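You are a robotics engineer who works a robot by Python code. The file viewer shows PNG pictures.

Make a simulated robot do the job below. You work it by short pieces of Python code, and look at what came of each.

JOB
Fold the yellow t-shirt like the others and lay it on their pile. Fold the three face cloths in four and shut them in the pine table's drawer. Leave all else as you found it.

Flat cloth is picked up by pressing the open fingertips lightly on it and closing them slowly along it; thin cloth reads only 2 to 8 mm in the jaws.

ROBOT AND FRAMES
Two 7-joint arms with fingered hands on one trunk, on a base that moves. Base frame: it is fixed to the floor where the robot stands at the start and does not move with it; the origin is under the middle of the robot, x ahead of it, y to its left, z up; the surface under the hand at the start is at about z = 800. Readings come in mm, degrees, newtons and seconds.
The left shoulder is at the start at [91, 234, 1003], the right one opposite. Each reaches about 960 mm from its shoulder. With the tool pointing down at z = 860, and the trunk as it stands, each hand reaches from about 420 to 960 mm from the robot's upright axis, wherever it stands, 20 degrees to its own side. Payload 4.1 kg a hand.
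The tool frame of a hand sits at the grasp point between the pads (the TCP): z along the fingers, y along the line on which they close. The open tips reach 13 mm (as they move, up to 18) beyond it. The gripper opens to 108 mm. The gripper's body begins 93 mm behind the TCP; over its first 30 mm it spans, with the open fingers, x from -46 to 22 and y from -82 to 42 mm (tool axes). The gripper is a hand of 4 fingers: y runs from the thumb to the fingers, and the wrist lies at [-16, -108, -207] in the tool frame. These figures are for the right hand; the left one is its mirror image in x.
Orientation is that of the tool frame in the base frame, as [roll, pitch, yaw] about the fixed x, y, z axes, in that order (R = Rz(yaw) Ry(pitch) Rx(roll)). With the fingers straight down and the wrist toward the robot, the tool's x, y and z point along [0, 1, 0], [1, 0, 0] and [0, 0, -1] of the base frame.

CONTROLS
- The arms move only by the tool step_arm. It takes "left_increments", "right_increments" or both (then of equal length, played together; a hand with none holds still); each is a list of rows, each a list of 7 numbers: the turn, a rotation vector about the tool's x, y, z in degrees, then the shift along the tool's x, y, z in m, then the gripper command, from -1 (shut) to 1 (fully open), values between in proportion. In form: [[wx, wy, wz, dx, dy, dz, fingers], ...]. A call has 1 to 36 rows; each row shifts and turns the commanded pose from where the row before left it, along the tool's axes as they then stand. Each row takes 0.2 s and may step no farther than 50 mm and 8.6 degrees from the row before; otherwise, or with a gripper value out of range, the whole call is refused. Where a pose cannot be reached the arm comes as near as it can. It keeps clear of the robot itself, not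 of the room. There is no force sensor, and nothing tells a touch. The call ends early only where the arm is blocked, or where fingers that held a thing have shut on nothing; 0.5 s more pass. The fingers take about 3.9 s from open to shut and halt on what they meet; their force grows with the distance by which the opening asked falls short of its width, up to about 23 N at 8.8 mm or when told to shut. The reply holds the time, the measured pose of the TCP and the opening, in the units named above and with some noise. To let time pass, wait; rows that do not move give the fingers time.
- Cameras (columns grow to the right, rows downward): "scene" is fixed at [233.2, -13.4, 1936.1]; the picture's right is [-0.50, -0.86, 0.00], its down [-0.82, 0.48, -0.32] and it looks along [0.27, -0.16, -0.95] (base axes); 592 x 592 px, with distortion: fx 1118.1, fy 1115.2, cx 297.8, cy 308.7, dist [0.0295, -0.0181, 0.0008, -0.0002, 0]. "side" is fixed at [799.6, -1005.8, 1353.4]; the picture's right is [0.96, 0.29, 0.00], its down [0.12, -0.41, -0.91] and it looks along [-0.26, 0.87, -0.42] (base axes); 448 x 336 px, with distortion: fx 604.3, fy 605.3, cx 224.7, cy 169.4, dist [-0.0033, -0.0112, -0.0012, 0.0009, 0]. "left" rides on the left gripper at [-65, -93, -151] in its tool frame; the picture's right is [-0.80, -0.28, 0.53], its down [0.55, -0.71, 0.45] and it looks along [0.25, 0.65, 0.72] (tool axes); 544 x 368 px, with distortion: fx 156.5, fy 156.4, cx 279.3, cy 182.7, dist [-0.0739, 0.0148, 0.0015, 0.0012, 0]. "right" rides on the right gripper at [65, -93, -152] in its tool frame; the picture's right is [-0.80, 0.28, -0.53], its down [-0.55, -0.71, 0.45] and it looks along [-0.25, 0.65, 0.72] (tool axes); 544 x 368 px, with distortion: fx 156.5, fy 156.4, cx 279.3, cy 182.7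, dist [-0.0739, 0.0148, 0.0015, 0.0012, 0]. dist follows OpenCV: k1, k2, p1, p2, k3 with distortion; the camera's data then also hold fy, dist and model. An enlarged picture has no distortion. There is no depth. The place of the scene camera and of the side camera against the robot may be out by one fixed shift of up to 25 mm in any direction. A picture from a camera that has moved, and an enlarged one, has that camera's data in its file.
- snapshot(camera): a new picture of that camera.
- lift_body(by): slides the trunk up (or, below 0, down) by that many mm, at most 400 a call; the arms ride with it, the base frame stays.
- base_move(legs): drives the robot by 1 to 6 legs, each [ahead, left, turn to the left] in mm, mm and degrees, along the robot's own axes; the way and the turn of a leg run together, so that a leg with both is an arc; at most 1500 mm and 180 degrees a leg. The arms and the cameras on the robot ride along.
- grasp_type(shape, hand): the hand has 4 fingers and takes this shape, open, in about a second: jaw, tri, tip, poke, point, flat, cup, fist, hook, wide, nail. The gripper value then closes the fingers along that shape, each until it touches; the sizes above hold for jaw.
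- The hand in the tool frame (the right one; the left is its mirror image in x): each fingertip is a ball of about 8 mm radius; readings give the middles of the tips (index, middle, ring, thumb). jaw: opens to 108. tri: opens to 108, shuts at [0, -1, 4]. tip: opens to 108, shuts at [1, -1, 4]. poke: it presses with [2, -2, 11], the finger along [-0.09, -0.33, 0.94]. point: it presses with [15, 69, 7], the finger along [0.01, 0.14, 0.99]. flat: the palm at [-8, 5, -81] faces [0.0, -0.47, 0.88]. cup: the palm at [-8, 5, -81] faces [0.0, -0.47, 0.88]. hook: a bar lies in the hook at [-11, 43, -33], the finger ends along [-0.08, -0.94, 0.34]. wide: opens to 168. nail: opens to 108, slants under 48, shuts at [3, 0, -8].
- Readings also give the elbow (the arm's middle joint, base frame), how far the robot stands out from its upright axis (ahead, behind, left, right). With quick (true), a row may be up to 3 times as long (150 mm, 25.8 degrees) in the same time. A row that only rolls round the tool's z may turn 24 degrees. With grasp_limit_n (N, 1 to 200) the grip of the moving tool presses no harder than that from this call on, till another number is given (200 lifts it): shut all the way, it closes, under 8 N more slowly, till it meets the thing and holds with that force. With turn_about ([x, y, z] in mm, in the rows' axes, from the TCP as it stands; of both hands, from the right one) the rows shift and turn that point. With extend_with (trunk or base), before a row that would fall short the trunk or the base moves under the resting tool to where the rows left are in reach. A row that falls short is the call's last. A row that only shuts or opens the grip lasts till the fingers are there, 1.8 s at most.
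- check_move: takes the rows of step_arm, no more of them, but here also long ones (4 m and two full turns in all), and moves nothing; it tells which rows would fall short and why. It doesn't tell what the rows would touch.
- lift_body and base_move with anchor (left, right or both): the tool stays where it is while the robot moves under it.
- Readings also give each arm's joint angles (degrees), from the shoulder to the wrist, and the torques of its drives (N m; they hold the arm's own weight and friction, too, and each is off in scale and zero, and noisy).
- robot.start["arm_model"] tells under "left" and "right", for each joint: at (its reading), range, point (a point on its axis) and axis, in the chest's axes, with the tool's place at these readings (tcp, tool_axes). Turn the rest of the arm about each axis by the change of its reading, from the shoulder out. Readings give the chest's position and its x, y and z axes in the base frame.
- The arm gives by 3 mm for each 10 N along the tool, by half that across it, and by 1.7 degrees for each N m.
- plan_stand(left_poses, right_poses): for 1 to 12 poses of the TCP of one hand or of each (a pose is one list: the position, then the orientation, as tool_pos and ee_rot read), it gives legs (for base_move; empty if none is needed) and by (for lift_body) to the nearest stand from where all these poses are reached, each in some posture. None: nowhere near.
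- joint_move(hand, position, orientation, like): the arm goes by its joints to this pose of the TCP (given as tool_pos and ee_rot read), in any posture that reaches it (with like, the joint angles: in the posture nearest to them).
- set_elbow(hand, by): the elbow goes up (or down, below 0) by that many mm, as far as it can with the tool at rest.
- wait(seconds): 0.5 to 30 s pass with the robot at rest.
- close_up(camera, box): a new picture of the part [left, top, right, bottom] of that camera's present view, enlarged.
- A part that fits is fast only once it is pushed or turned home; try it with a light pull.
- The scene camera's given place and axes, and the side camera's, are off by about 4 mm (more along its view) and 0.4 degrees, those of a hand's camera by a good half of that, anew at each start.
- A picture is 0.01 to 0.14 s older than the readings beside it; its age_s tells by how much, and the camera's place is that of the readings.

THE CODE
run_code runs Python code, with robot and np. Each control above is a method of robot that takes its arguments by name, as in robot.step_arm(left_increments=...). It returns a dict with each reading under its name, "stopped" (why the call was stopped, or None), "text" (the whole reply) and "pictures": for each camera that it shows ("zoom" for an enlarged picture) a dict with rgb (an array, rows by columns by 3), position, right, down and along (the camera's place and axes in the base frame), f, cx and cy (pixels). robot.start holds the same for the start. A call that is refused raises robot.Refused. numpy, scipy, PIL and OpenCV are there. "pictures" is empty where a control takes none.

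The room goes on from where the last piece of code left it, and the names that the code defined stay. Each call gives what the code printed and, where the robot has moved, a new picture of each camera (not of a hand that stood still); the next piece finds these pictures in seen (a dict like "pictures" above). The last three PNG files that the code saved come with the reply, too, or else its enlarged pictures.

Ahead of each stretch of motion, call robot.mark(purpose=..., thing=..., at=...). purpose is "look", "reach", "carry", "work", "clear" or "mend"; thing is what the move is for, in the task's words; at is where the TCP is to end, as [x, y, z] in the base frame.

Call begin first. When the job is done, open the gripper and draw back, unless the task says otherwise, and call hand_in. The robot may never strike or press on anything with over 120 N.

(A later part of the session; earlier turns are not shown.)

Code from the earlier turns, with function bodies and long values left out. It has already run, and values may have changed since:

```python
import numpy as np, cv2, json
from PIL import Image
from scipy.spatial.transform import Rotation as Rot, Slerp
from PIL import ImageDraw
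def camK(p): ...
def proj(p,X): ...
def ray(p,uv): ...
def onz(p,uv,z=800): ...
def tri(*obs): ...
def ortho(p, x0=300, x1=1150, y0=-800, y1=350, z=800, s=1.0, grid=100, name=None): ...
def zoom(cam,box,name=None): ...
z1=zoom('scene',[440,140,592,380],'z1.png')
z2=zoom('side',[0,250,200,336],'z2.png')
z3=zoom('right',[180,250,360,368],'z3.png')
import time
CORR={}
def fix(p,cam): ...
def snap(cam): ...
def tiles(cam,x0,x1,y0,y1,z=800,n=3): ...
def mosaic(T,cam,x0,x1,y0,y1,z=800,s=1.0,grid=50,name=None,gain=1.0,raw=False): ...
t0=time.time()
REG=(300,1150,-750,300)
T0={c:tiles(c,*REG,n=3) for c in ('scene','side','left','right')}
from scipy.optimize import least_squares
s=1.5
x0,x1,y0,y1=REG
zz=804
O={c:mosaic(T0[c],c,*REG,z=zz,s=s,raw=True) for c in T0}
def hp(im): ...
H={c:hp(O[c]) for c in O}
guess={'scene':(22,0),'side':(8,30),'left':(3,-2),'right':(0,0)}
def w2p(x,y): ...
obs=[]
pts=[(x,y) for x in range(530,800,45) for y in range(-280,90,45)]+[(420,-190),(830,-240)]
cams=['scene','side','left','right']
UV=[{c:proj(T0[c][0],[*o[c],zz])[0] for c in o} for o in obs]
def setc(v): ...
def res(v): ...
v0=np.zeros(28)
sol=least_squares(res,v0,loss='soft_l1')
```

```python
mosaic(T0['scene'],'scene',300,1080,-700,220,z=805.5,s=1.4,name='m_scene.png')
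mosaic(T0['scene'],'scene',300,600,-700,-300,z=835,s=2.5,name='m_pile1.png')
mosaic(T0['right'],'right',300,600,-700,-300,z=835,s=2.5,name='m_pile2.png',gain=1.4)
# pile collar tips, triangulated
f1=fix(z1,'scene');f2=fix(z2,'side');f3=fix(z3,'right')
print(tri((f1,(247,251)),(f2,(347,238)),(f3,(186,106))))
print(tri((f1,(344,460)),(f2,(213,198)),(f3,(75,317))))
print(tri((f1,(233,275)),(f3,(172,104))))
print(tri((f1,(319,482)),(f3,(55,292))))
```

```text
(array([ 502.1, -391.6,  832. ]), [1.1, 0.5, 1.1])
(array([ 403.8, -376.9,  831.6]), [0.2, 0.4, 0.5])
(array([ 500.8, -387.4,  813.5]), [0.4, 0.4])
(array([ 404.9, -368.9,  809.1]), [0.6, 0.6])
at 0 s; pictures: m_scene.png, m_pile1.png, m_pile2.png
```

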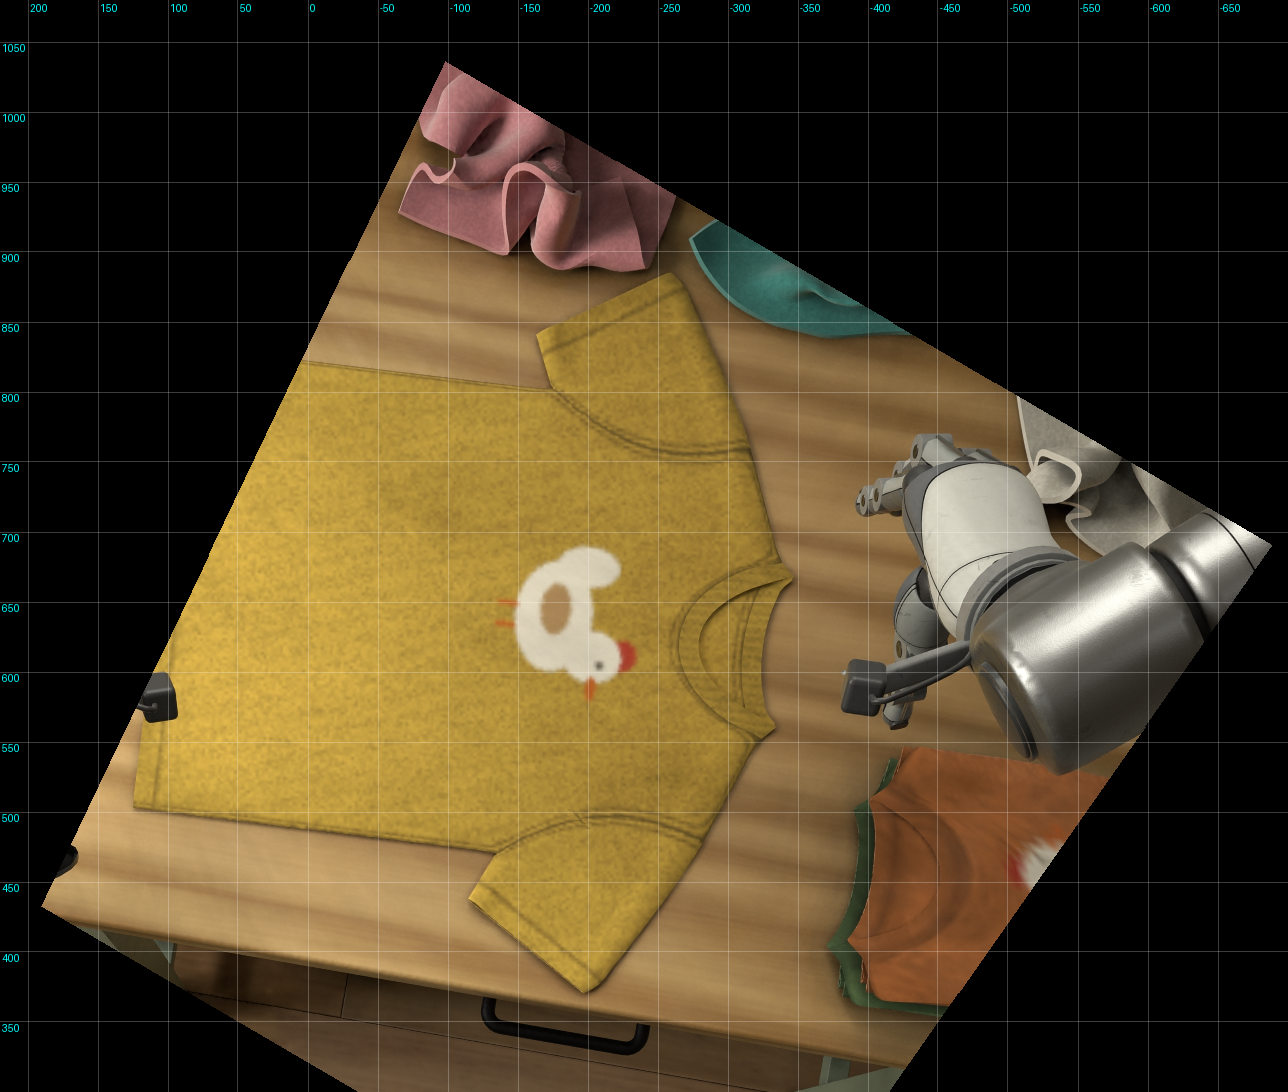

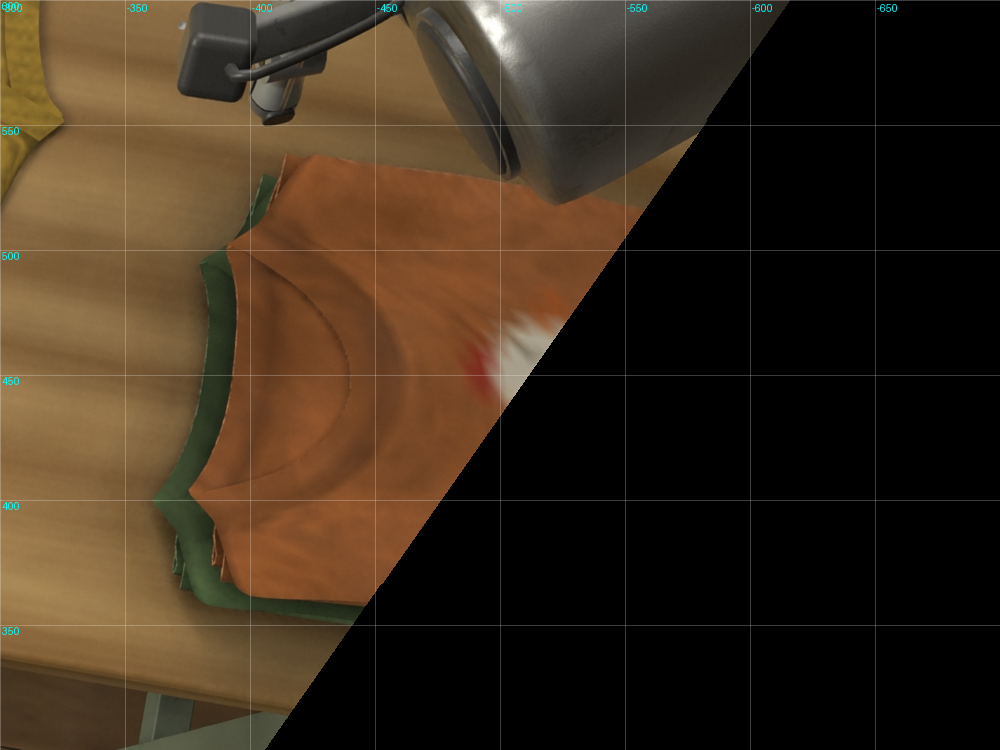

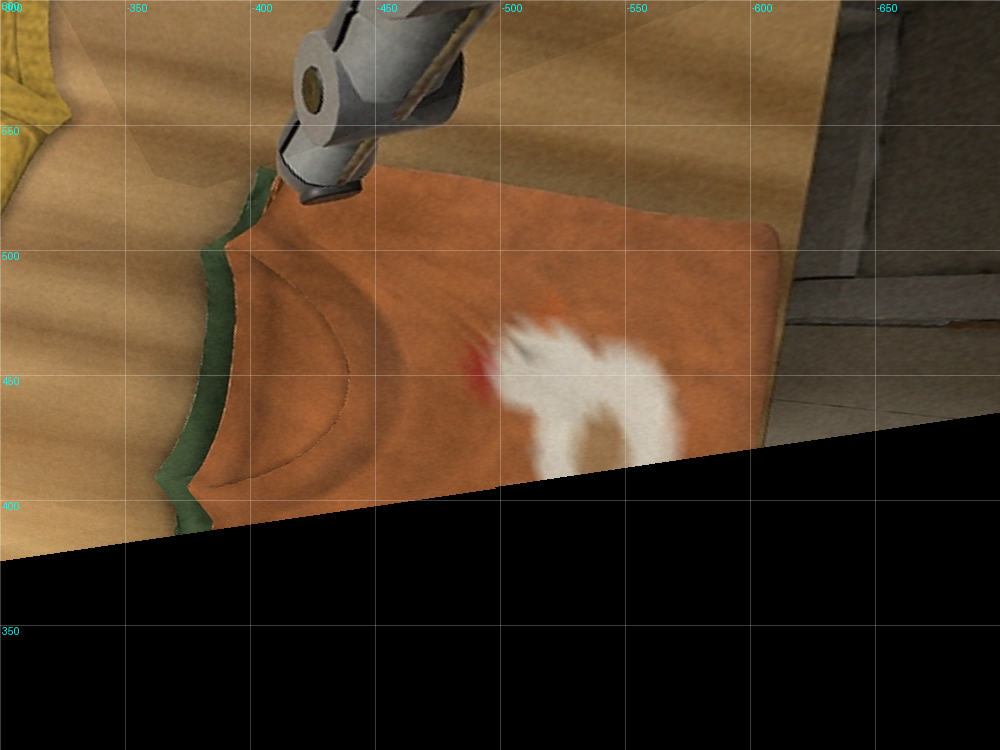

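```python
R0=np.array([[0,1,0],[1,0,0],[0,0,-1.]])
def ORI(yaw=0,tilt=0,side=0):
    # yaw: heading of thumb->fingers; tilt>0: fingers point ahead; side>0: roll about the heading
    return Rot.from_euler('z',yaw,degrees=True)*Rot.from_euler('y',-tilt,degrees=True)*Rot.from_euler('x',side,degrees=True)*Rot.from_matrix(R0)
LAST=dict(robot.start)
CMD={}
def meas(h,r=None):
    r=r or LAST
    return np.array(r[h+'_tool_pos'],float),Rot.from_euler('xyz',r[h+'_ee_rot'],degrees=True)
def sync(hs=('left','right')):
    for h in hs:
        p,R=meas(h); CMD[h]=[p,R,CMD[h][2] if h in CMD else 108.]
sync()
from scipy.interpolate import PchipInterpolator, CubicSpline
def path(h,wps,start=None,ease=True):
    # wps: list of (rows, pos, rot, opening); None keeps the last. Smooth through the waypoints.
    p,R,g=start or CMD[h]; t=[0];P=[np.array(p,float)];Rs=[R];G=[g]
    for n,pp,RR,gg in wps:
        t.append(t[-1]+n);P.append(P[-1] if pp is None else np.array(pp,float));Rs.append(Rs[-1] if RR is None else RR);G.append(G[-1] if gg is None else gg)
    t=np.array(t,float);P=np.array(P);ts=np.arange(1,t[-1]+1)
    def ip(Y):
        if not ease: return np.stack([np.interp(ts,t,Y[:,k]) for k in range(Y.shape[1])],1)
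        te=np.r_[-1,t,t[-1]+1];Ye=np.vstack([Y[:1],Y,Y[-1:]])
        return PchipInterpolator(te,Ye,axis=0)(ts)
    Pi=ip(P)
    ang=np.r_[0,np.cumsum([(Rs[i].inv()*Rs[i+1]).magnitude()+1e-6 for i in range(len(Rs)-1)])]
    Ri=Slerp(ang,Rot.concatenate(Rs))(np.clip(ip(ang[:,None])[:,0],0,ang[-1]))
    Gi=np.interp(ts,t,G)
    return [(Pi[i],Ri[i],Gi[i]) for i in range(len(ts))]
def torows(h,ps,start=None):
    p,R,g=start or CMD[h];rows=[]
    for pp,RR,gg in ps:
        rows.append([*map(float,(R.inv()*RR).as_rotvec(degrees=True)),*map(float,R.inv().apply(pp-p)/1000),float(np.clip(gg/54-1,-1,1))]);p,R=pp,RR
    return rows
def status(r=None,hs=('left','right')):
    r=r or LAST
    for h in hs:
        p,R=meas(h,r)
        print(h,'pos',p,'err',np.round(p-CMD[h][0],1),'roterr',np.round((R*CMD[h][1].inv()).as_rotvec(degrees=True),1),'gap',r[h+'_finger_gap'],'q',r[h+'_joint angles'],'elb',r[h+'_elbow'])
    print('t',r['time'],'stopped',r['stopped'])
def run(L=None,Rr=None,quiet=False,**kw):
    global LAST
    ps={h:list(x) for h,x in (('left',L),('right',Rr)) if x}
    n=max(len(x) for x in ps.values())
    for h in ps: ps[h]+= [ps[h][-1]]*(n-len(ps[h]))
    for h in ps:
        a=np.array(torows(h,ps[h])); m=3 if kw.get('quick') else 1
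        assert np.linalg.norm(a[:,:3],axis=1).max()<=8.6*m and np.linalg.norm(a[:,3:6],axis=1).max()<=0.05*m,(h,np.linalg.norm(a[:,:3],axis=1).max(),np.linalg.norm(a[:,3:6],axis=1).max())
    for i in range(0,n,36):
        args={h+'_increments':torows(h,ps[h][i:i+36]) for h in ps}
        r=robot.step_arm(**args,**kw); LAST=r
        for h in ps: CMD[h]=list(ps[h][i:i+36][-1])
        if r['stopped']:
            print('STOPPED',r['stopped']);print(r['text'][:600]);break
    if not quiet: status(r,tuple(ps))
    return r
def check(L=None,Rr=None,step=1):
    ps={h:list(x) for h,x in (('left',L),('right',Rr)) if x}
    n=max(len(x) for x in ps.values())
    for h in ps: ps[h]+= [ps[h][-1]]*(n-len(ps[h]))
    step=max(step,int(np.ceil(n/35)))
    idx=sorted(set(list(range(step-1,n,step))+[n-1]))
    r=robot.check_move(**{h+'_increments':torows(h,[ps[h][i] for i in idx]) for h in ps})
    print('step',step,r['text'][:900]); return r
def mark(purpose,thing,at): robot.mark(purpose=purpose,thing=thing,at=[float(round(v,1)) for v in at])
# shirt frame
SO=np.array([668,105.5]);ea=np.array([0.9927,-0.1205]);el=np.array([-0.1205,-0.9927]);SY=-6.9
def SP(a,l,z): return np.r_[SO+a*ea+l*el,z]
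def plan1(h,l):
    return path(h,[(8,SP(87,l,860),ORI(SY),52),(3,SP(87,l,819),None,None),(10,SP(150,l,1150),ORI(SY,30),None),(3,SP(200,l,1150),None,None),(14,SP(-165,l,828),None,None)])
r=check(plan1('left',25),plan1('right',392))
print(r.keys())
```

```text
step 2 left hand would fall short: row 19 (row 19: the arm would meet the robot's body; short by 23.0 mm and 0.0 degrees; the last pose is in reach with the trunk moved by 50.0 mm; with extend_with the robot looks for a place from which the rows are in reach)
right hand would fall short: row 18, 19 (row 18: joint 4 at its end (1 is at the shoulder); short by 71.0 mm and 0.0 degrees; the last pose is in reach with the trunk moved by -150.0 mm; with extend_with the robot looks for a place from which the rows are in reach)
left fingertips at the last pose, as now bent (base frame): [[554.0, 86.0, 856.0], [557.0, 104.0, 856.0], [557.0, 122.0, 860.0], [450.0, 114.0, 796.0]]
right fingertips at the last pose, as now bent (base frame): [[511.0, -261.0, 856.0], [510.0, -280.0, 857.0], [506.0, -297.0, 860.0], [404.0, -264.0, 797.0]]
dict_keys(['stopped', 'text', 'left hand would fall short', 'right hand would fall short', 'left fingertips at the last pose, as now bent (base frame)', 'right fingertips at the last pose, as now bent (base frame)', 'pictures'])
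at 0 s; pictures: scene, side
```

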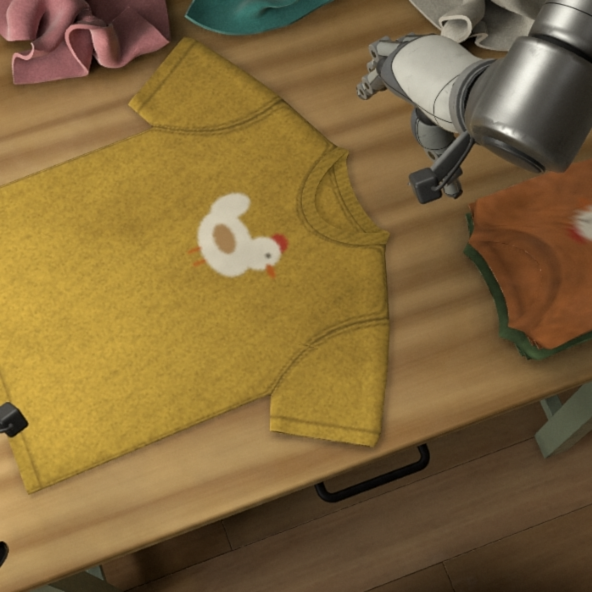

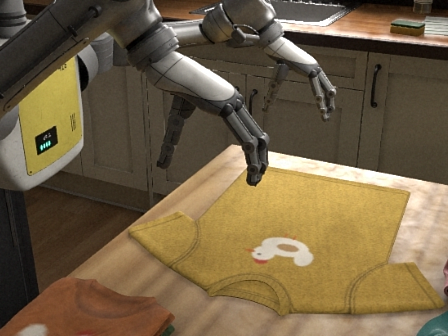

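```python
AM=robot.start['arm_model']
def fk(h,q,full=False):
    m=AM[h];R=np.eye(3);t=np.zeros(3);ax=[];pt=[]
    for i in range(7):
        a=np.array(m['axis'][i]);p=np.array(m['point'][i])
        ax.append(R@a);pt.append(R@p+t)
        Ri=Rot.from_rotvec(a/np.linalg.norm(a)*np.radians(q[i]-m['at'][i])).as_matrix()
        t=R@(p-Ri@p)+t;R=R@Ri
    P=R@np.array(m['tcp'])+t;Rt=R@np.array(m['tool_axes']).T
    return (P,Rt,np.array(ax),np.array(pt)) if full else (P,Rt)
def chest(dz=0,dxy=(0,0),dyaw=0):
    C=Rot.from_euler('z',dyaw,degrees=True).as_matrix()@np.array(LAST['chest axes']).T
    return np.array(LAST['chest position'])+[*dxy,dz],C
def ik(h,p,R,q,ch,it=40):
    c,C=ch;pd=C.T@(p-c);Rd=C.T@R.as_matrix();q=np.array(q,float);rg=np.array(AM[h]['range']);mid=rg.mean(1);half=(rg[:,1]-rg[:,0])/2
    for k in range(it):
        P,Rt,ax,pt=fk(h,q,True)
        e=np.r_[(pd-P)/300,Rot.from_matrix(Rd@Rt.T).as_rotvec()]
        J=np.vstack([np.cross(ax,P-pt).T/300,ax.T])
        Ji=J.T@np.linalg.inv(J@J.T+1e-3*np.eye(6))
        u=(q-mid)/half; nul=-0.05*u**7 if k<it-8 else 0*u
        dq=Ji@e+(np.eye(7)-Ji@J)@nul
        q=np.clip(q+np.degrees(dq)*min(1,0.3/max(1e-9,np.abs(dq).max())),rg[:,0]+2,rg[:,1]-2)
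    P,Rt,ax,pt=fk(h,q,True)
    return q,np.linalg.norm(pd-P),np.degrees(Rot.from_matrix(Rd@Rt.T).magnitude()),C@pt[3]+c,C@pt[5]+c
def sim(h,ps,ch=None,q=None,show=False,it=14):
    ch=ch or chest();q=LAST[h+'_joint angles'] if q is None else q;worst=0;Q=[]
    for i,(p,R,g) in enumerate(ps):
        q,e,a,elb,wr=ik(h,p,R,q,ch,it);worst=max(worst,e+5*a);Q.append(q)
        if show and (i%show==0 or i==len(ps)-1): print(i,np.round(p),np.round(q),round(e,1),round(a,1),'elb',np.round(elb),'wr',np.round(wr))
    Q=np.array(Q)
    return round(worst,1),np.round(Q.min(0)),np.round(Q.max(0)),np.round(np.abs(np.diff(Q,axis=0)).max())
for dz in (100,200,280):
    print(dz,sim('left',plan1('left',25),chest(dz)),sim('right',plan1('right',392),chest(dz)))
sim('left',plan1('left',25),chest(200),show=4);sim('right',plan1('right',392),chest(200),show=4)
```

```text
100 (np.float64(1.5), array([ 45.,  38., -85.,  80., -20., -95.,  63.]), array([ 90.,  56., -60., 142.,  50., -63.,  93.]), np.float64(8.0)) (np.float64(218.2), array([  54.,   62., -100.,   79., -162.,   60., -141.]), array([  87.,   83.,  -28.,  142., -105.,  101.,  -63.]), np.float64(18.0))
200 (np.float64(0.0), array([ 31.,  33., -83.,  84., -32., -86.,  68.]), array([ 80.,  53., -63., 129.,  39., -60.,  93.]), np.float64(7.0)) (np.float64(273.4), array([  38.,   57., -106.,   84., -162.,   56., -137.]), array([  78.,   79.,  -31.,  142., -113.,  104.,  -61.]), np.float64(22.0))
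280 (np.float64(0.0), array([ 24.,  28., -81.,  76., -40., -80.,  69.]), array([ 73.,  50., -65., 121.,  32., -55.,  97.]), np.float64(7.0)) (np.float64(359.5), array([   6.,   52.,  -61.,   77., -162.,   52., -135.]), array([  71.,   76.,  -34.,  142., -122.,   81.,  -90.]), np.float64(7.0))
0 [601. 143. 920.] [ 57.  53. -67. 127.  36. -86.  84.] 0.0 0.0 elb [ 370.  477. 1096.] wr [ 493.  160. 1127.]
4 [702.  94. 892.] [ 63.  42. -70. 104.  38. -74.  74.] 0.0 0.0 elb [ 415.  409. 1091.] wr [ 595.  119. 1098.]
8 [751.  70. 845.] [ 64.  34. -72.  88.  37. -64.  68.] 0.0 0.0 elb [ 429.  363. 1072.] wr [ 646.   99. 1052.]
12 [755.  70. 853.] [ 63.  35. -72.  89.  33. -64.  70.] 0.0 0.0 elb [ 427.  368. 1071.] wr [ 638.  100. 1054.]
16 [ 778.   67. 1033.] [ 71.  41. -66. 100.  27. -69.  74.] 0.0 0.0 elb [ 436.  391. 1137.] wr [ 610.  104. 1193.]
20 [ 814.   63. 1150.] [ 78.  42. -63.  96.  25. -67.  72.] 0.0 0.0 elb [ 446.  380. 1184.] wr [ 620.  102. 1275.]
24 [ 858.   57. 1145.] [ 80.  38. -64.  85.  26. -61.  69.] 0.0 0.0 elb [ 456.  353. 1185.] wr [ 664.   97. 1270.]
28 [ 758.   69. 1056.] [ 67.  44. -66. 108.  13. -70.  80.] 0.0 0.0 elb [ 422.  412. 1121.] wr [ 564.  109. 1181.]
32 [607.  88. 922.] [ 47.  46. -75. 126. -11. -81.  89.] 0.0 0.0 elb [ 349.  457. 1021.] wr [ 413.  127. 1047.]
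36 [506. 100. 833.] [ 33.  45. -83. 129. -31. -82.  93.] 0.0 0.0 elb [275. 472. 955.] wr [313. 140. 958.]
37 [501. 101. 828.] [ 31.  45. -83. 128. -32. -82.  93.] 0.0 0.0 elb [269. 473. 950.] wr [307. 140. 953.]
0 [ 574. -336. 1009.] [  44.   79.  -31.  113. -113.   74. -137.] 0.0 0.0 elb [ 238. -590. 1176.] wr [ 466. -352. 1216.]
4 [ 663. -308.  927.] [  50.   65.  -42.   98. -126.   70. -134.] 0.0 0.0 elb [ 310. -542. 1125.] wr [ 554. -315. 1134.]
8 [ 707. -294.  842.] [  52.   57.  -51.   86. -132.   62. -132.] 0.0 0.0 elb [ 342. -506. 1095.] wr [ 598. -297. 1049.]
12 [ 710. -295.  853.] [  55.   60.  -56.   88. -133.   59. -127.] 0.0 0.0 elb [ 343. -512. 1114.] wr [ 590. -296. 1054.]
16 [ 733. -297. 1033.] [  65.   69.  -53.  100. -136.   63. -120.] 0.0 0.0 elb [ 331. -534. 1198.] wr [ 562. -293. 1193.]
20 [ 770. -302. 1150.] [  75.   71.  -53.   97. -137.   62. -122.] 0.0 0.0 elb [ 336. -528. 1244.] wr [ 572. -294. 1275.]
24 [ 814. -307. 1145.] [  78.   67.  -58.   87. -136.   56. -124.] 0.0 0.0 elb [ 357. -508. 1248.] wr [ 616. -299. 1270.]
28 [ 714. -295. 1056.] [  70.   74.  -61.  112. -148.   62. -105.] 0.0 0.0 elb [ 311. -548. 1229.] wr [ 516. -287. 1181.]
32 [ 563. -277.  922.] [  48.   75.  -60.  139. -162.   79.  -88.] 43.7 10.2 elb [ 266. -574. 1152.] wr [ 353. -265. 1056.]
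36 [ 462. -264.  833.] [  48.   69.  -84.  142. -162.   98.  -75.] 112.4 32.2 elb [ 282. -558. 1115.] wr [ 269. -251.  978.]
37 [ 457. -264.  828.] [  65.   64. -106.  142. -162.  104.  -61.] 111.3 31.4 elb [ 345. -519. 1152.] wr [ 261. -247.  974.]
at 0 s; pictures: none, as the robot has not moved
```

```python
qr=np.array(LAST['right_joint angles']);qf=qr.copy();qf[4]+=180;qf[5]*=-1;qf[6]+=180
print(fk('right',qf),fk('right',qr))
sim('right',plan1('right',392),chest(200),q=qf,show=4,it=30)
for dz in (100,200,300):
  for tl in (0,15,30):
    ps=path('right',[(8,SP(87,392,860),ORI(SY),52),(3,SP(87,392,819),None,None),(10,SP(150,392,1150),ORI(SY,tl),None),(3,SP(200,392,1150),None,None),(14,SP(-165,392,828),None,None)])
    print(dz,tl,sim('right',ps,chest(dz)),sim('right',ps,chest(dz),q=qf))
```

```text
(array([ 619.88259157, -442.70204784,   78.42612298]), array([[-3.16749755e-04,  9.99986621e-01,  7.33127896e-03],
       [ 9.99998785e-01,  3.24718032e-04, -2.29014784e-03],
       [-2.29354057e-03,  7.33020374e-03, -9.99985469e-01]])) (array([ 560.44483125, -336.23988827,   32.59855358]), array([[-1.86030092e-04,  9.99986694e-01,  7.32568787e-03],
       [ 9.99999044e-01,  1.93248597e-04, -2.19018862e-03],
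       [-2.19262061e-03,  7.32493164e-03, -9.99985734e-01]]))
0 [ 574. -336. 1009.] [ 38.  78. -34. 133.  54. -78.  62.] 0.0 0.0 elb [ 230. -591. 1149.] wr [ 466. -352. 1216.]
4 [ 663. -308.  927.] [ 44.  63. -48. 115.  42. -75.  64.] 0.0 0.0 elb [ 299. -539. 1090.] wr [ 554. -315. 1134.]
8 [ 707. -294.  842.] [ 44.  54. -55. 101.  34. -68.  65.] 0.0 0.0 elb [ 324. -501. 1047.] wr [ 598. -297. 1049.]
12 [ 710. -295.  853.] [ 44.  55. -55. 103.  31. -67.  67.] 0.0 0.0 elb [ 321. -505. 1050.] wr [ 590. -296. 1054.]
16 [ 733. -297. 1033.] [ 52.  62. -50. 113.  27. -72.  71.] 0.0 0.0 elb [ 326. -527. 1117.] wr [ 562. -293. 1193.]
20 [ 770. -302. 1150.] [ 61.  64. -48. 110.  26. -70.  69.] 0.0 0.0 elb [ 345. -521. 1161.] wr [ 572. -294. 1275.]
24 [ 814. -307. 1145.] [ 64.  60. -50. 100.  27. -65.  66.] 0.0 0.0 elb [ 365. -501. 1161.] wr [ 616. -299. 1270.]
28 [ 714. -295. 1056.] [ 49.  66. -51. 120.  14. -70.  79.] 0.0 0.0 elb [ 304. -544. 1115.] wr [ 516. -287. 1181.]
32 [ 563. -277.  922.] [ 24.  65. -57. 136. -15. -77.  89.] 0.0 0.0 elb [ 207. -566. 1033.] wr [ 365. -269. 1047.]
36 [ 462. -264.  833.] [  5.  60. -61. 135. -38. -75.  93.] 0.0 0.0 elb [ 115. -555.  973.] wr [ 265. -257.  958.]
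37 [ 457. -264.  828.] [  4.  59. -60. 135. -39. -74.  92.] 0.0 0.0 elb [ 106. -553.  968.] wr [ 259. -256.  953.]
100 0 (np.float64(0.0), array([  54.,   52.,  -74.,   41., -131.,   67., -164.]), array([  99.,   83.,  -28.,  139., -102.,   85.,  -92.]), np.float64(11.0)) (np.float64(151.7), array([ 38.,  51., -62.,  66.,  29., -91.,  39.]), array([ 93.,  81., -29., 142.,  69., -75.,  94.]), np.float64(10.0))
100 15 (np.float64(94.5), array([  54.,   61.,  -71.,   63., -152.,   67., -150.]), array([  93.,   84.,  -28.,  142., -105.,   84.,  -82.]), np.float64(9.0)) (np.float64(161.4), array([ 18.,  57., -56.,  84.,   0., -92.,  49.]), array([ 83.,  81., -29., 142.,  69., -75.,  91.]), np.float64(9.0))
100 30 (np.float64(218.2), array([  54.,   62., -100.,   79., -162.,   60., -141.]), array([  87.,   83.,  -28.,  142., -105.,  101.,  -63.]), np.float64(18.0)) (np.float64(103.8), array([  8.,  58., -56.,  95., -27., -87.,  58.]), array([ 74.,  81., -29., 142.,  69., -70.,  88.]), np.float64(8.0))
200 0 (np.float64(0.0), array([  44.,   55.,  -76.,   53., -147.,   59., -156.]), array([  88.,   79.,  -31.,  135., -106.,   77.,  -88.]), np.float64(9.0)) (np.float64(11.8), array([ 27.,  51., -65.,  76.,  11., -88.,  44.]), array([ 80.,  77., -34., 142.,  61., -68.,  91.]), np.float64(9.0))
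200 15 (np.float64(74.8), array([  41.,   57.,  -72.,   71., -162.,   59., -142.]), array([  83.,   79.,  -31.,  142., -113.,   82.,  -84.]), np.float64(8.0)) (np.float64(0.0), array([ 14.,  51., -62.,  90., -15., -81.,  53.]), array([ 70.,  77., -34., 141.,  54., -68.,  89.]), np.float64(8.0))
200 30 (np.float64(273.4), array([  38.,   57., -106.,   84., -162.,   56., -137.]), array([  78.,   79.,  -31.,  142., -113.,  104.,  -61.]), np.float64(22.0)) (np.float64(0.0), array([  2.,  51., -57.,  98., -39., -79.,  61.]), array([ 61.,  77., -34., 136.,  54., -67.,  90.]), np.float64(8.0))
300 0 (np.float64(0.0), array([  36.,   50.,  -79.,   58., -161.,   50., -151.]), array([  81.,   75.,  -34.,  126., -108.,   69.,  -86.]), np.float64(8.0)) (np.float64(0.0), array([ 14.,  43., -61.,  80.,   0., -83.,  46.]), array([ 68.,  71., -39., 129.,  52., -58.,  84.]), np.float64(7.0))
300 15 (np.float64(194.7), array([  28.,   50.,  -71.,   75., -162.,   50., -135.]), array([  76.,   75.,  -34.,  134., -123.,   77.,  -86.]), np.float64(7.0)) (np.float64(0.0), array([  2.,  43., -57.,  87., -25., -76.,  55.]), array([ 59.,  71., -39., 129.,  39., -58.,  86.]), np.float64(7.0))
300 30 (np.float64(374.4), array([  -8.,   50.,  -60.,   75., -162.,   50., -135.]), array([  70.,   75.,  -30.,  142., -124.,   80.,  -91.]), np.float64(14.0)) (np.float64(0.0), array([ -8.,  43., -52.,  87., -50., -72.,  61.]), array([ 51.,  71., -39., 129.,  39., -58.,  94.]), np.float64(7.0))
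at 0 s; pictures: none, as the robot has not moved
```

```python
def eul(R): return [float(v) for v in R.as_euler('xyz',degrees=True)]
mark('reach','yellow t-shirt',SP(87,392,980))
LAST=robot.lift_body(by=270,anchor='left'); sync(); status(); print(LAST['chest position'])
qt,e,a,_,_=ik('right',SP(87,392,980),ORI(SY),[40,58,-45,108,32,-68,65],chest(),60);print(qt,e,a)
LAST=robot.joint_move(hand='right',position=[float(v) for v in SP(87,392,980)],orientation=eul(ORI(SY)),like=[float(v) for v in qt])
sync(); status(); print(LAST['text'])
```

```text
left pos [593.7 146.5 921.1] err [0. 0. 0.] roterr [0. 0. 0.] gap 107.8 q [50.7, 51.2, -70.3, 124.3, 26.5, -82.0, 85.0] elb [352.0, 478.0, 1125.0]
right pos [ 568.2 -338.  1283.3] err [0. 0. 0.] roterr [0. 0. 0.] gap 107.9 q [67.1, 80.8, -25.7, 102.6, -98.8, 94.7, -144.9] elb [269.0, -570.0, 1325.0]
t 4.5 stopped None
[4.6, -0.9, 1254.8]
[ 47.85624915  56.27117797 -49.82458616 105.88671406  39.57628446
 -75.23183416  63.15127438] 3.26540580689313e-13 3.9406654998277187e-14
left pos [593.9 146.8 921.7] err [0. 0. 0.] roterr [0. 0. 0.] gap 107.8 q [50.6, 51.2, -70.4, 124.2, 26.2, -82.0, 85.1] elb [352.0, 478.0, 1126.0]
right pos [ 706.8 -293.9  980.3] err [0. 0. 0.] roterr [0. 0. 0.] gap 107.9 q [48.3, 57.4, -51.0, 107.0, 39.8, -74.7, 64.4] elb [330.0, -511.0, 1150.0]
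t 9.3 stopped None
time: 9.3
left_tool_pos: [593.9, 146.8, 921.7]
left_ee_rot: [-179.9, -0.1, 90.0]
left_finger_gap: 107.8
left_shape: jaw
left_fingertips: [[-8.8, 61.5, 4.6], [9.7, 61.4, 4.3], [28.4, 62.0, -0.3], [7.3, -61.2, 1.8]]
left_joint angles: [50.6, 51.2, -70.4, 124.2, 26.2, -82.0, 85.1]
left_joint torques: [17.42, 11.4, 10.29, 4.99, -1.56, 0.15, 0.17]
left_elbow: [352.0, 478.0, 1126.0]
right_tool_pos: [706.8, -293.9, 980.3]
right_ee_rot: [180.0, 0.0, 83.2]
right_finger_gap: 107.9
right_shape: jaw
right_fingertips: [[8.6, 60.9, 4.9], [-9.3, 61.7, 4.1], [-28.3, 61.9, 0.1], [-6.8, -60.9, 1.3]]
right_joint angles: [48.3, 57.4, -51.0, 107.0, 39.8, -74.7, 64.4]
right_joint torques: [20.43, 10.94, 10.02, 3.13, -1.49, 0.46, 0.08]
right_elbow: [330.0, -511.0, 1150.0]
trunk travel left (down, up): [-764.0, 176.0]
robot x, y, heading: [-2.4, 2.0, -0.0]
stands out: [790.0, 290.0, 540.0, 590.0]
chest position: [5.2, -0.6, 1257.0]
chest axes: [[1.0, 0.0, -0.0041], [0.0, 1.0, 0.0004], [0.0041, -0.0004, 1.0]]
at 9 s; pictures: scene, right, side
```

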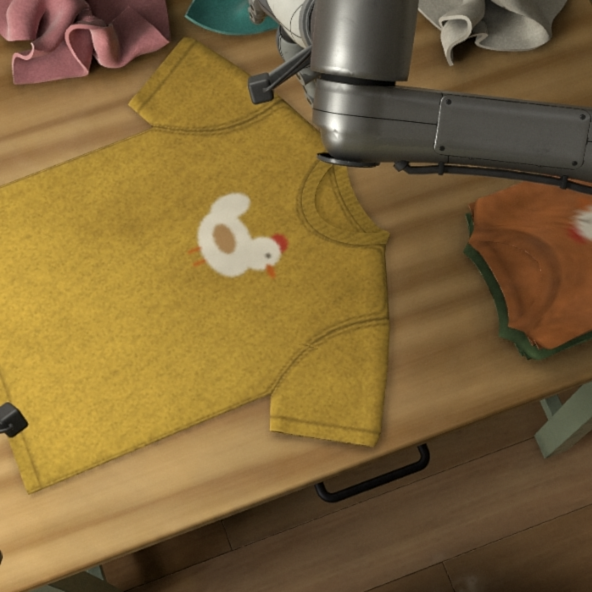

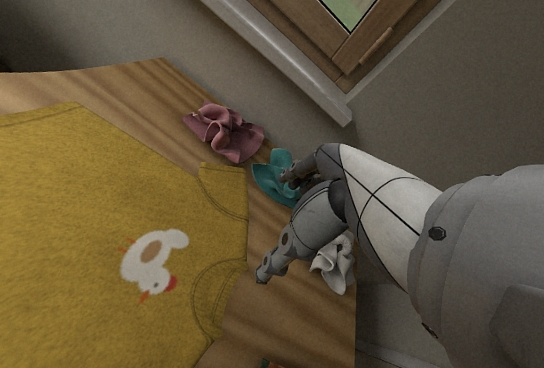

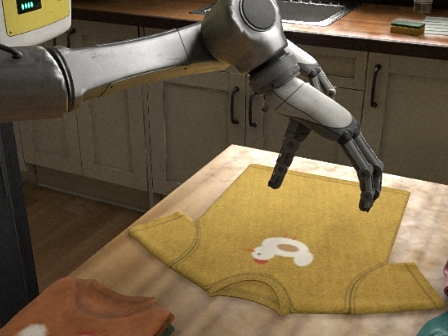

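```python
mark('reach','yellow t-shirt',SP(87,392,832))
L=path('left',[(8,SP(87,25,865),ORI(SY),55),(3,SP(87,25,832),None,50)])
Rr=path('right',[(8,SP(87,392,865),ORI(SY),55),(3,SP(87,392,832),None,50)])
r=run(L,Rr)
for h in('left','right'): print(r[h+'_fingertips'],r[h+'_joint torques'])
TQ0={h:np.array(r[h+'_joint torques']) for h in ('left','right')}
```

```text
left pos [751.1  71.  833.1] err [-0.3  0.8  1.1] roterr [ 0.1 -0.2  0.1] gap 49.8 q [58.0, 30.6, -74.7, 80.9, 30.1, -58.1, 69.8] elb [414.0, 350.0, 1098.0]
right pos [ 707.6 -294.6  831.6] err [ 0.5 -0.5 -0.4] roterr [0.1 0.1 0.1] gap 49.9 q [39.1, 49.2, -56.1, 94.5, 26.6, -61.5, 65.7] elb [311.0, -485.0, 1074.0]
t 12.6 stopped None
[[-7.9, 32.0, 3.7], [9.7, 33.2, 3.9], [26.8, 32.9, 0.2], [3.4, -32.4, 2.6]] [22.64, 10.5, 10.57, 4.64, -1.44, 0.31, 0.21]
[[8.5, 32.7, 4.1], [-10.3, 31.9, 4.0], [-26.7, 32.8, 0.1], [-2.8, -32.6, 2.5]] [19.64, 10.99, 8.81, 4.01, -1.46, 0.4, 0.03]
at 13 s; pictures: scene, right, left, side
```

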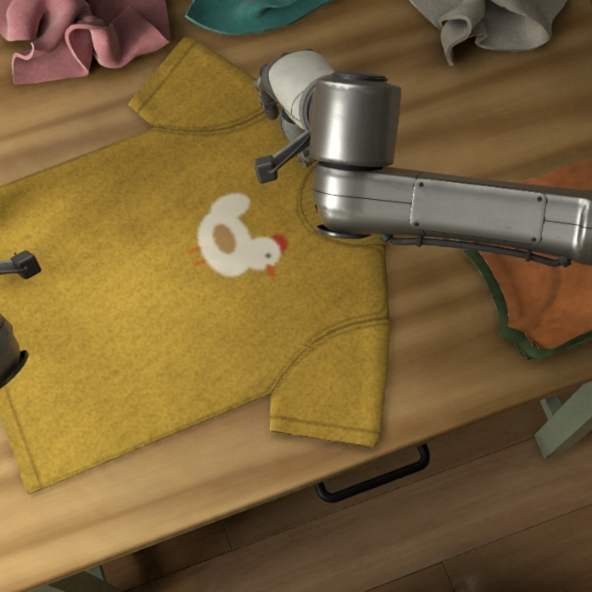

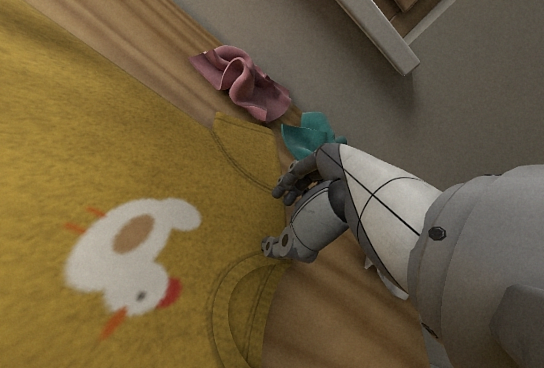

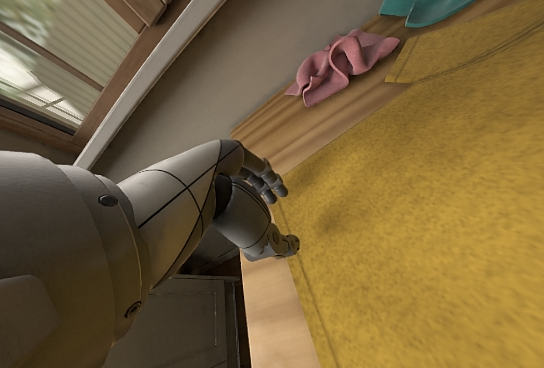

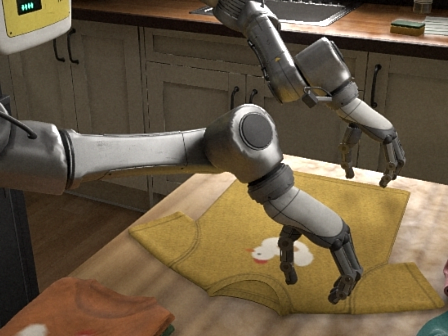

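```python
mark('reach','yellow t-shirt',SP(87,392,813))
L=path('left',[(4,SP(87,25,813),ORI(SY,1.2),50)])
Rr=path('right',[(4,SP(87,392,813),ORI(SY,1.2),50)])
r=run(L,Rr)
for h in('left','right'): print(r[h+'_fingertips'],np.round(np.array(r[h+'_joint torques'])-TQ0[h],2))
def force(h,r,r0):
    c,C=chest();P,Rt,ax,pt=fk(h,r[h+'_joint angles'],True)
    J=np.cross(ax,P-pt)/1000
    return np.round(C@np.linalg.lstsq(J,-(np.array(r[h+'_joint torques'])-r0),rcond=None)[0],1)
for h in('left','right'): print(force(h,r,TQ0[h]))
a=zoom('left',[240,150,340,280],'z1.png');b=zoom('right',[230,160,330,280],'z2.png')
```

```text
left pos [750.4  70.5 814.7] err [-1.   0.3  1.7] roterr [-0.2  0.3  0.1] gap 49.7 q [56.2, 29.5, -74.9, 78.8, 27.7, -55.9, 70.4] elb [409.0, 347.0, 1086.0]
right pos [ 707.4 -294.5  814. ] err [ 0.3 -0.4  1. ] roterr [-0.1  0.3  0.2] gap 50.0 q [37.7, 47.9, -56.4, 92.5, 23.7, -59.5, 66.3] elb [307.0, -480.0, 1063.0]
t 14.0 stopped None
[[-7.9, 32.0, 3.7], [9.7, 33.2, 3.9], [26.8, 32.9, 0.2], [3.4, -32.4, 2.6]] [-0.28 -0.87 -0.89  0.25  0.44 -0.08 -0.08]
[[8.5, 32.7, 4.1], [-10.3, 31.9, 4.0], [-26.7, 32.8, 0.1], [-2.8, -32.6, 2.5]] [-1.59 -1.67 -1.24 -0.76  0.36 -0.12 -0.15]
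[0.5 0.8 1. ]
[-2.9 -1.2  5.2]
at 14 s; pictures: scene, right, left, side, z1.png, z2.png
```

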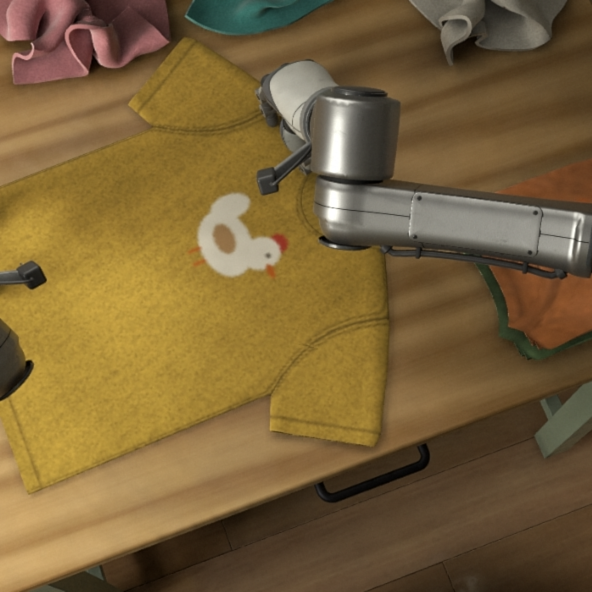

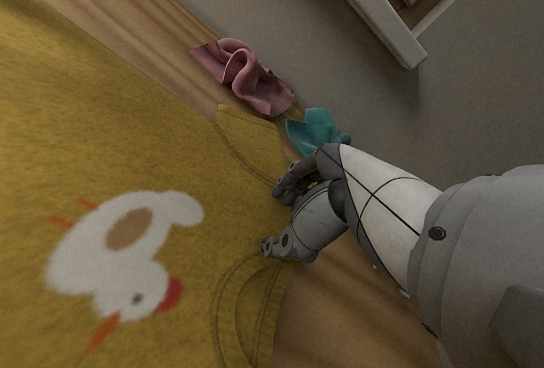

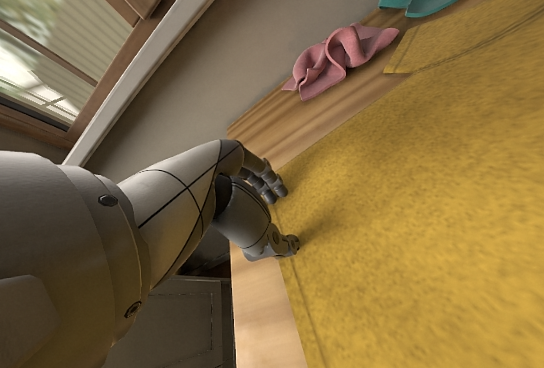

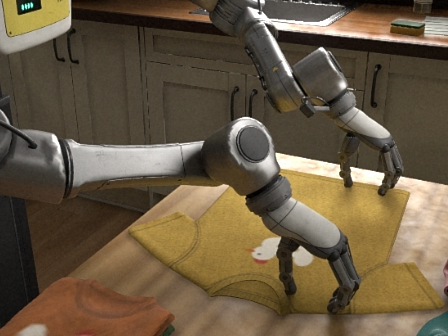

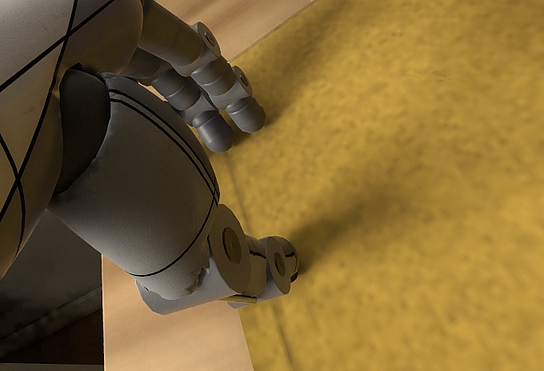

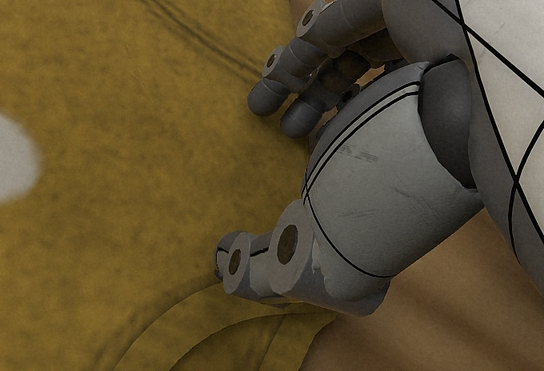

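```python
mark('reach','yellow t-shirt',SP(87,392,811))
L=path('left',[(1,SP(87,25,811),None,50),(13,None,None,0),(2,None,None,0)])
Rr=path('right',[(1,SP(87,392,811),None,50),(13,None,None,0),(2,None,None,0)])
r=run(L,Rr)
for h in('left','right'): print(r[h+'_fingertips'],force(h,r,TQ0[h]))
a=zoom('left',[240,150,340,280],'z1.png');b=zoom('right',[230,160,330,280],'z2.png');c=zoom('side',[250,240,400,336],'z3.png')
```

```text
left pos [750.3  70.5 814.2] err [-1.1  0.3  3.2] roterr [-0.3  0.2  0.1] gap 6.8 q [56.2, 29.4, -74.9, 78.5, 27.5, -55.7, 70.4] elb [409.0, 346.0, 1085.0]
right pos [ 707.8 -293.9  813.6] err [0.7 0.2 2.6] roterr [0.  0.  0.2] gap 7.4 q [37.6, 47.7, -56.3, 92.3, 23.3, -59.1, 66.4] elb [307.0, -479.0, 1062.0]
t 18.3 stopped None
[[-9.9, 12.2, 4.2], [9.9, 10.8, 3.3], [26.5, 7.9, 0.2], [-1.8, -2.8, 0.1]] [-0.8  1.2  3.4]
[[8.6, 11.8, 4.1], [-9.7, 12.5, 4.2], [-26.7, 7.2, 0.3], [2.1, -3.4, 1.2]] [-0.9 -0.3  6.4]
at 18 s; pictures: scene, right, left, side, z1.png, z2.png, z3.png
```

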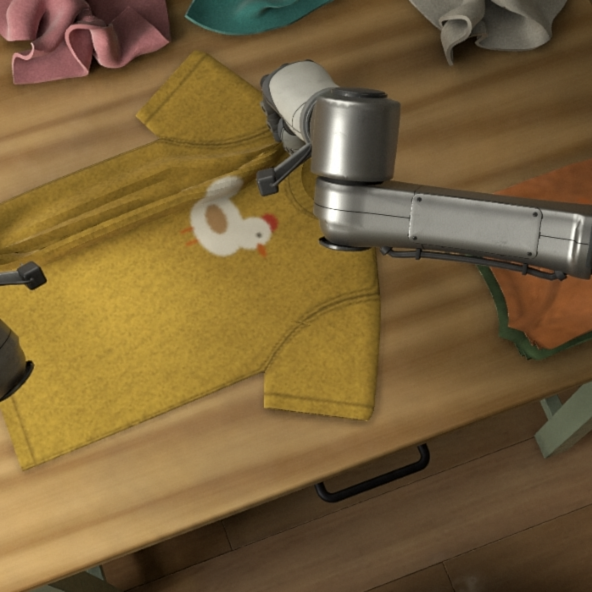

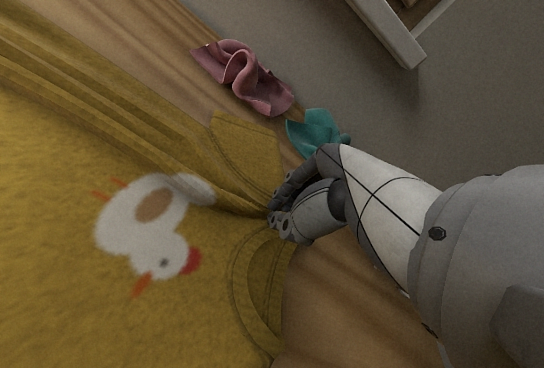

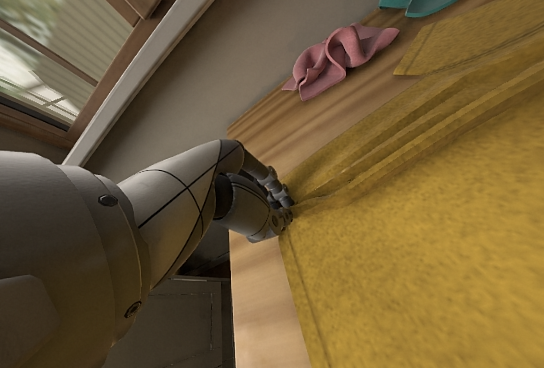

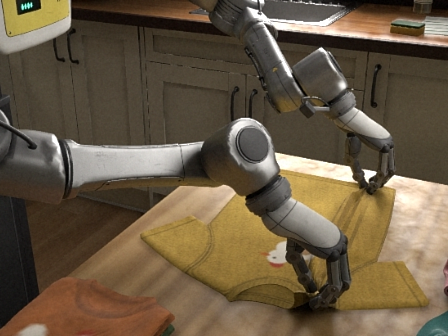

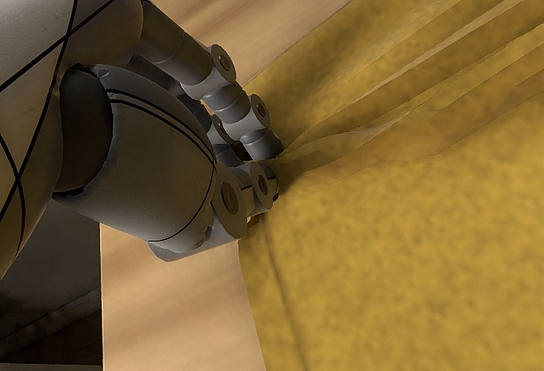

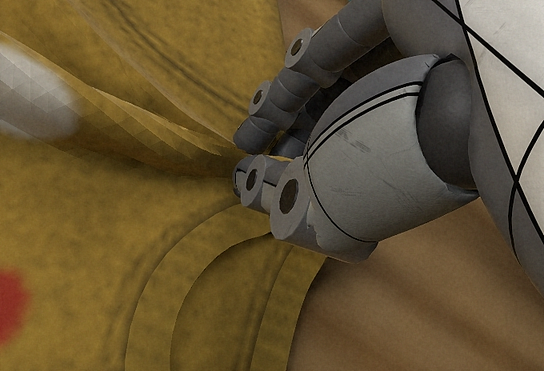

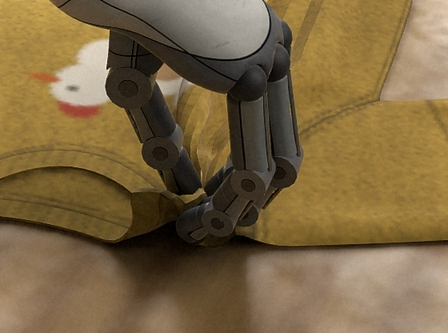

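```python
mark('work','yellow t-shirt',SP(87,392,1010))
L=path('left',[(2,SP(87,25,825),None,0),(8,SP(87,24,1010),ORI(SY,15),0)])
Rr=path('right',[(2,SP(87,392,825),None,0),(8,SP(87,393,1010),ORI(SY,15),0)])
r=run(L,Rr)
c=zoom('side',[150,60,448,336],'z3.png')
```

```text
left pos [ 751.1   71.6 1011.1] err [-0.4  0.4  1.1] roterr [0.  0.1 0.1] gap 2.5 q [63.1, 40.4, -68.3, 102.0, 22.9, -69.1, 75.7] elb [419.0, 400.0, 1157.0]
right pos [ 707.6 -295.9 1009.8] err [ 0.6 -0.8 -0.2] roterr [-0.2  0.2 -0. ] gap 5.9 q [42.4, 59.0, -48.9, 114.1, 21.7, -71.4, 70.9] elb [303.0, -526.0, 1133.0]
t 20.8 stopped None
at 21 s; pictures: scene, right, left, side, z3.png
```

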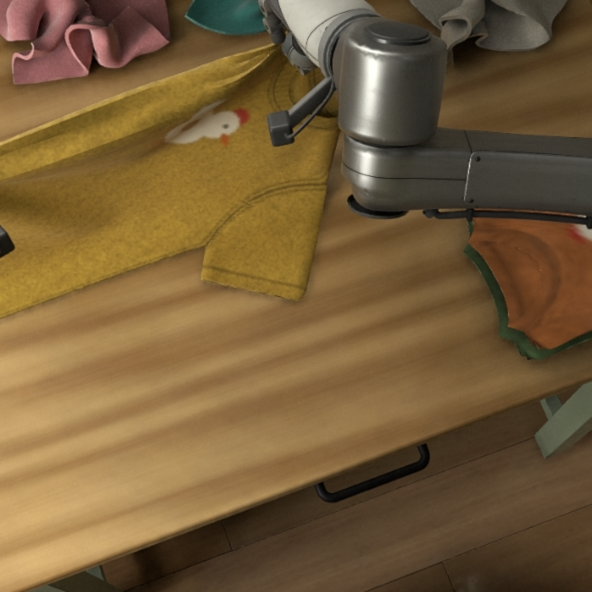

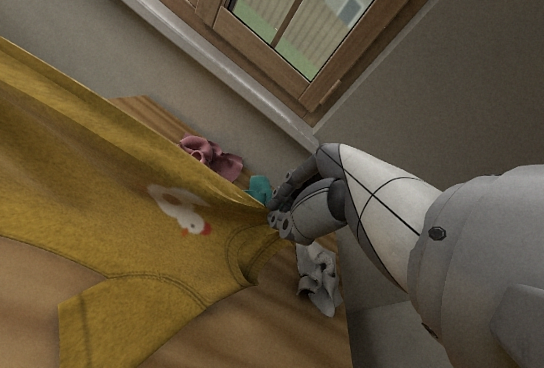

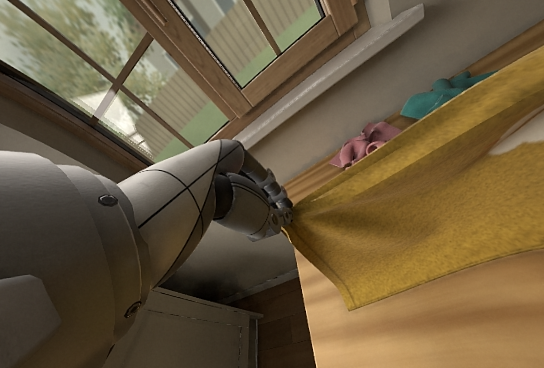

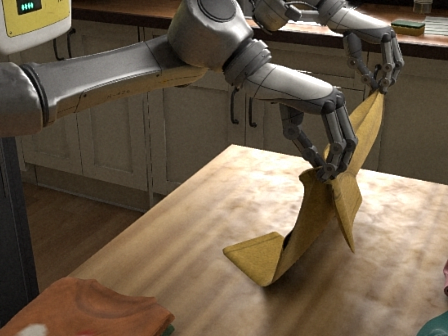

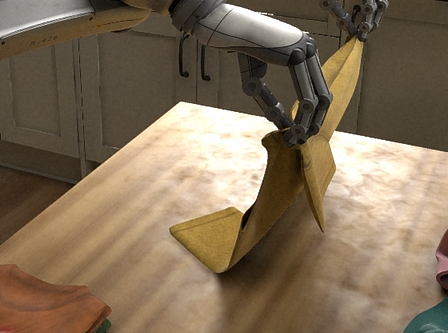

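```python
c=zoom('side',[310,60,430,200],'z1.png');a=zoom('left',[250,160,400,330],'z2.png');b=zoom('side',[270,150,390,270],'z3.png')
```

```text
at 23 s; pictures: z1.png, z2.png, z3.png
```

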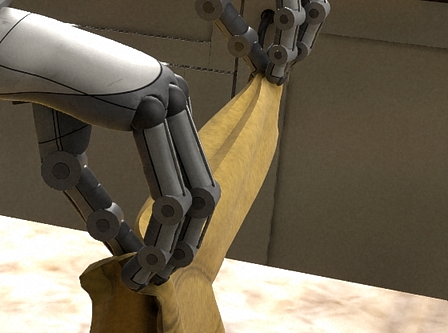

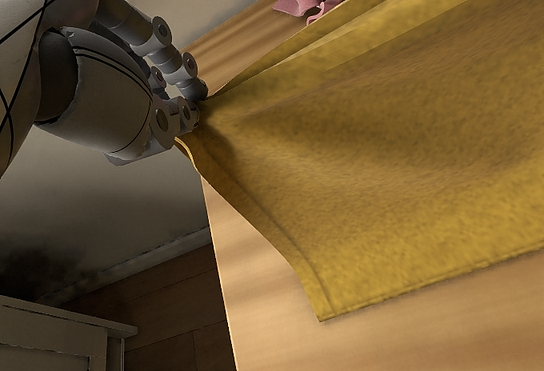

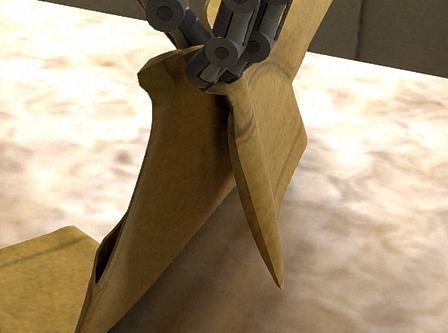

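```python
mark('work','yellow t-shirt',SP(195,393,1138))
L=path('left',[(5,SP(135,24,1125),ORI(SY,25),0),(4,SP(195,24,1138),ORI(SY,25),0)])
Rr=path('right',[(5,SP(135,393,1125),ORI(SY,25),0),(4,SP(195,393,1138),ORI(SY,25),0)])
r=run(L,Rr)
c=zoom('side',[250,0,448,300],'z3.png')
```

```text
left pos [ 858.6   58.9 1139.8] err [-0.1  0.7  1.8] roterr [ 0.1 -0.2 -0.1] gap 0.4 q [74.4, 35.9, -64.4, 84.6, 25.3, -60.7, 68.4] elb [453.0, 352.0, 1217.0]
right pos [ 814.7 -309.2 1138.1] err [ 0.5 -1.1  0.1] roterr [-0.1  0.3 -0. ] gap 5.8 q [56.7, 56.3, -47.2, 98.9, 25.1, -65.5, 63.5] elb [360.0, -495.0, 1185.0]
t 24.9 stopped None
at 25 s; pictures: scene, right, left, side, z3.png
```

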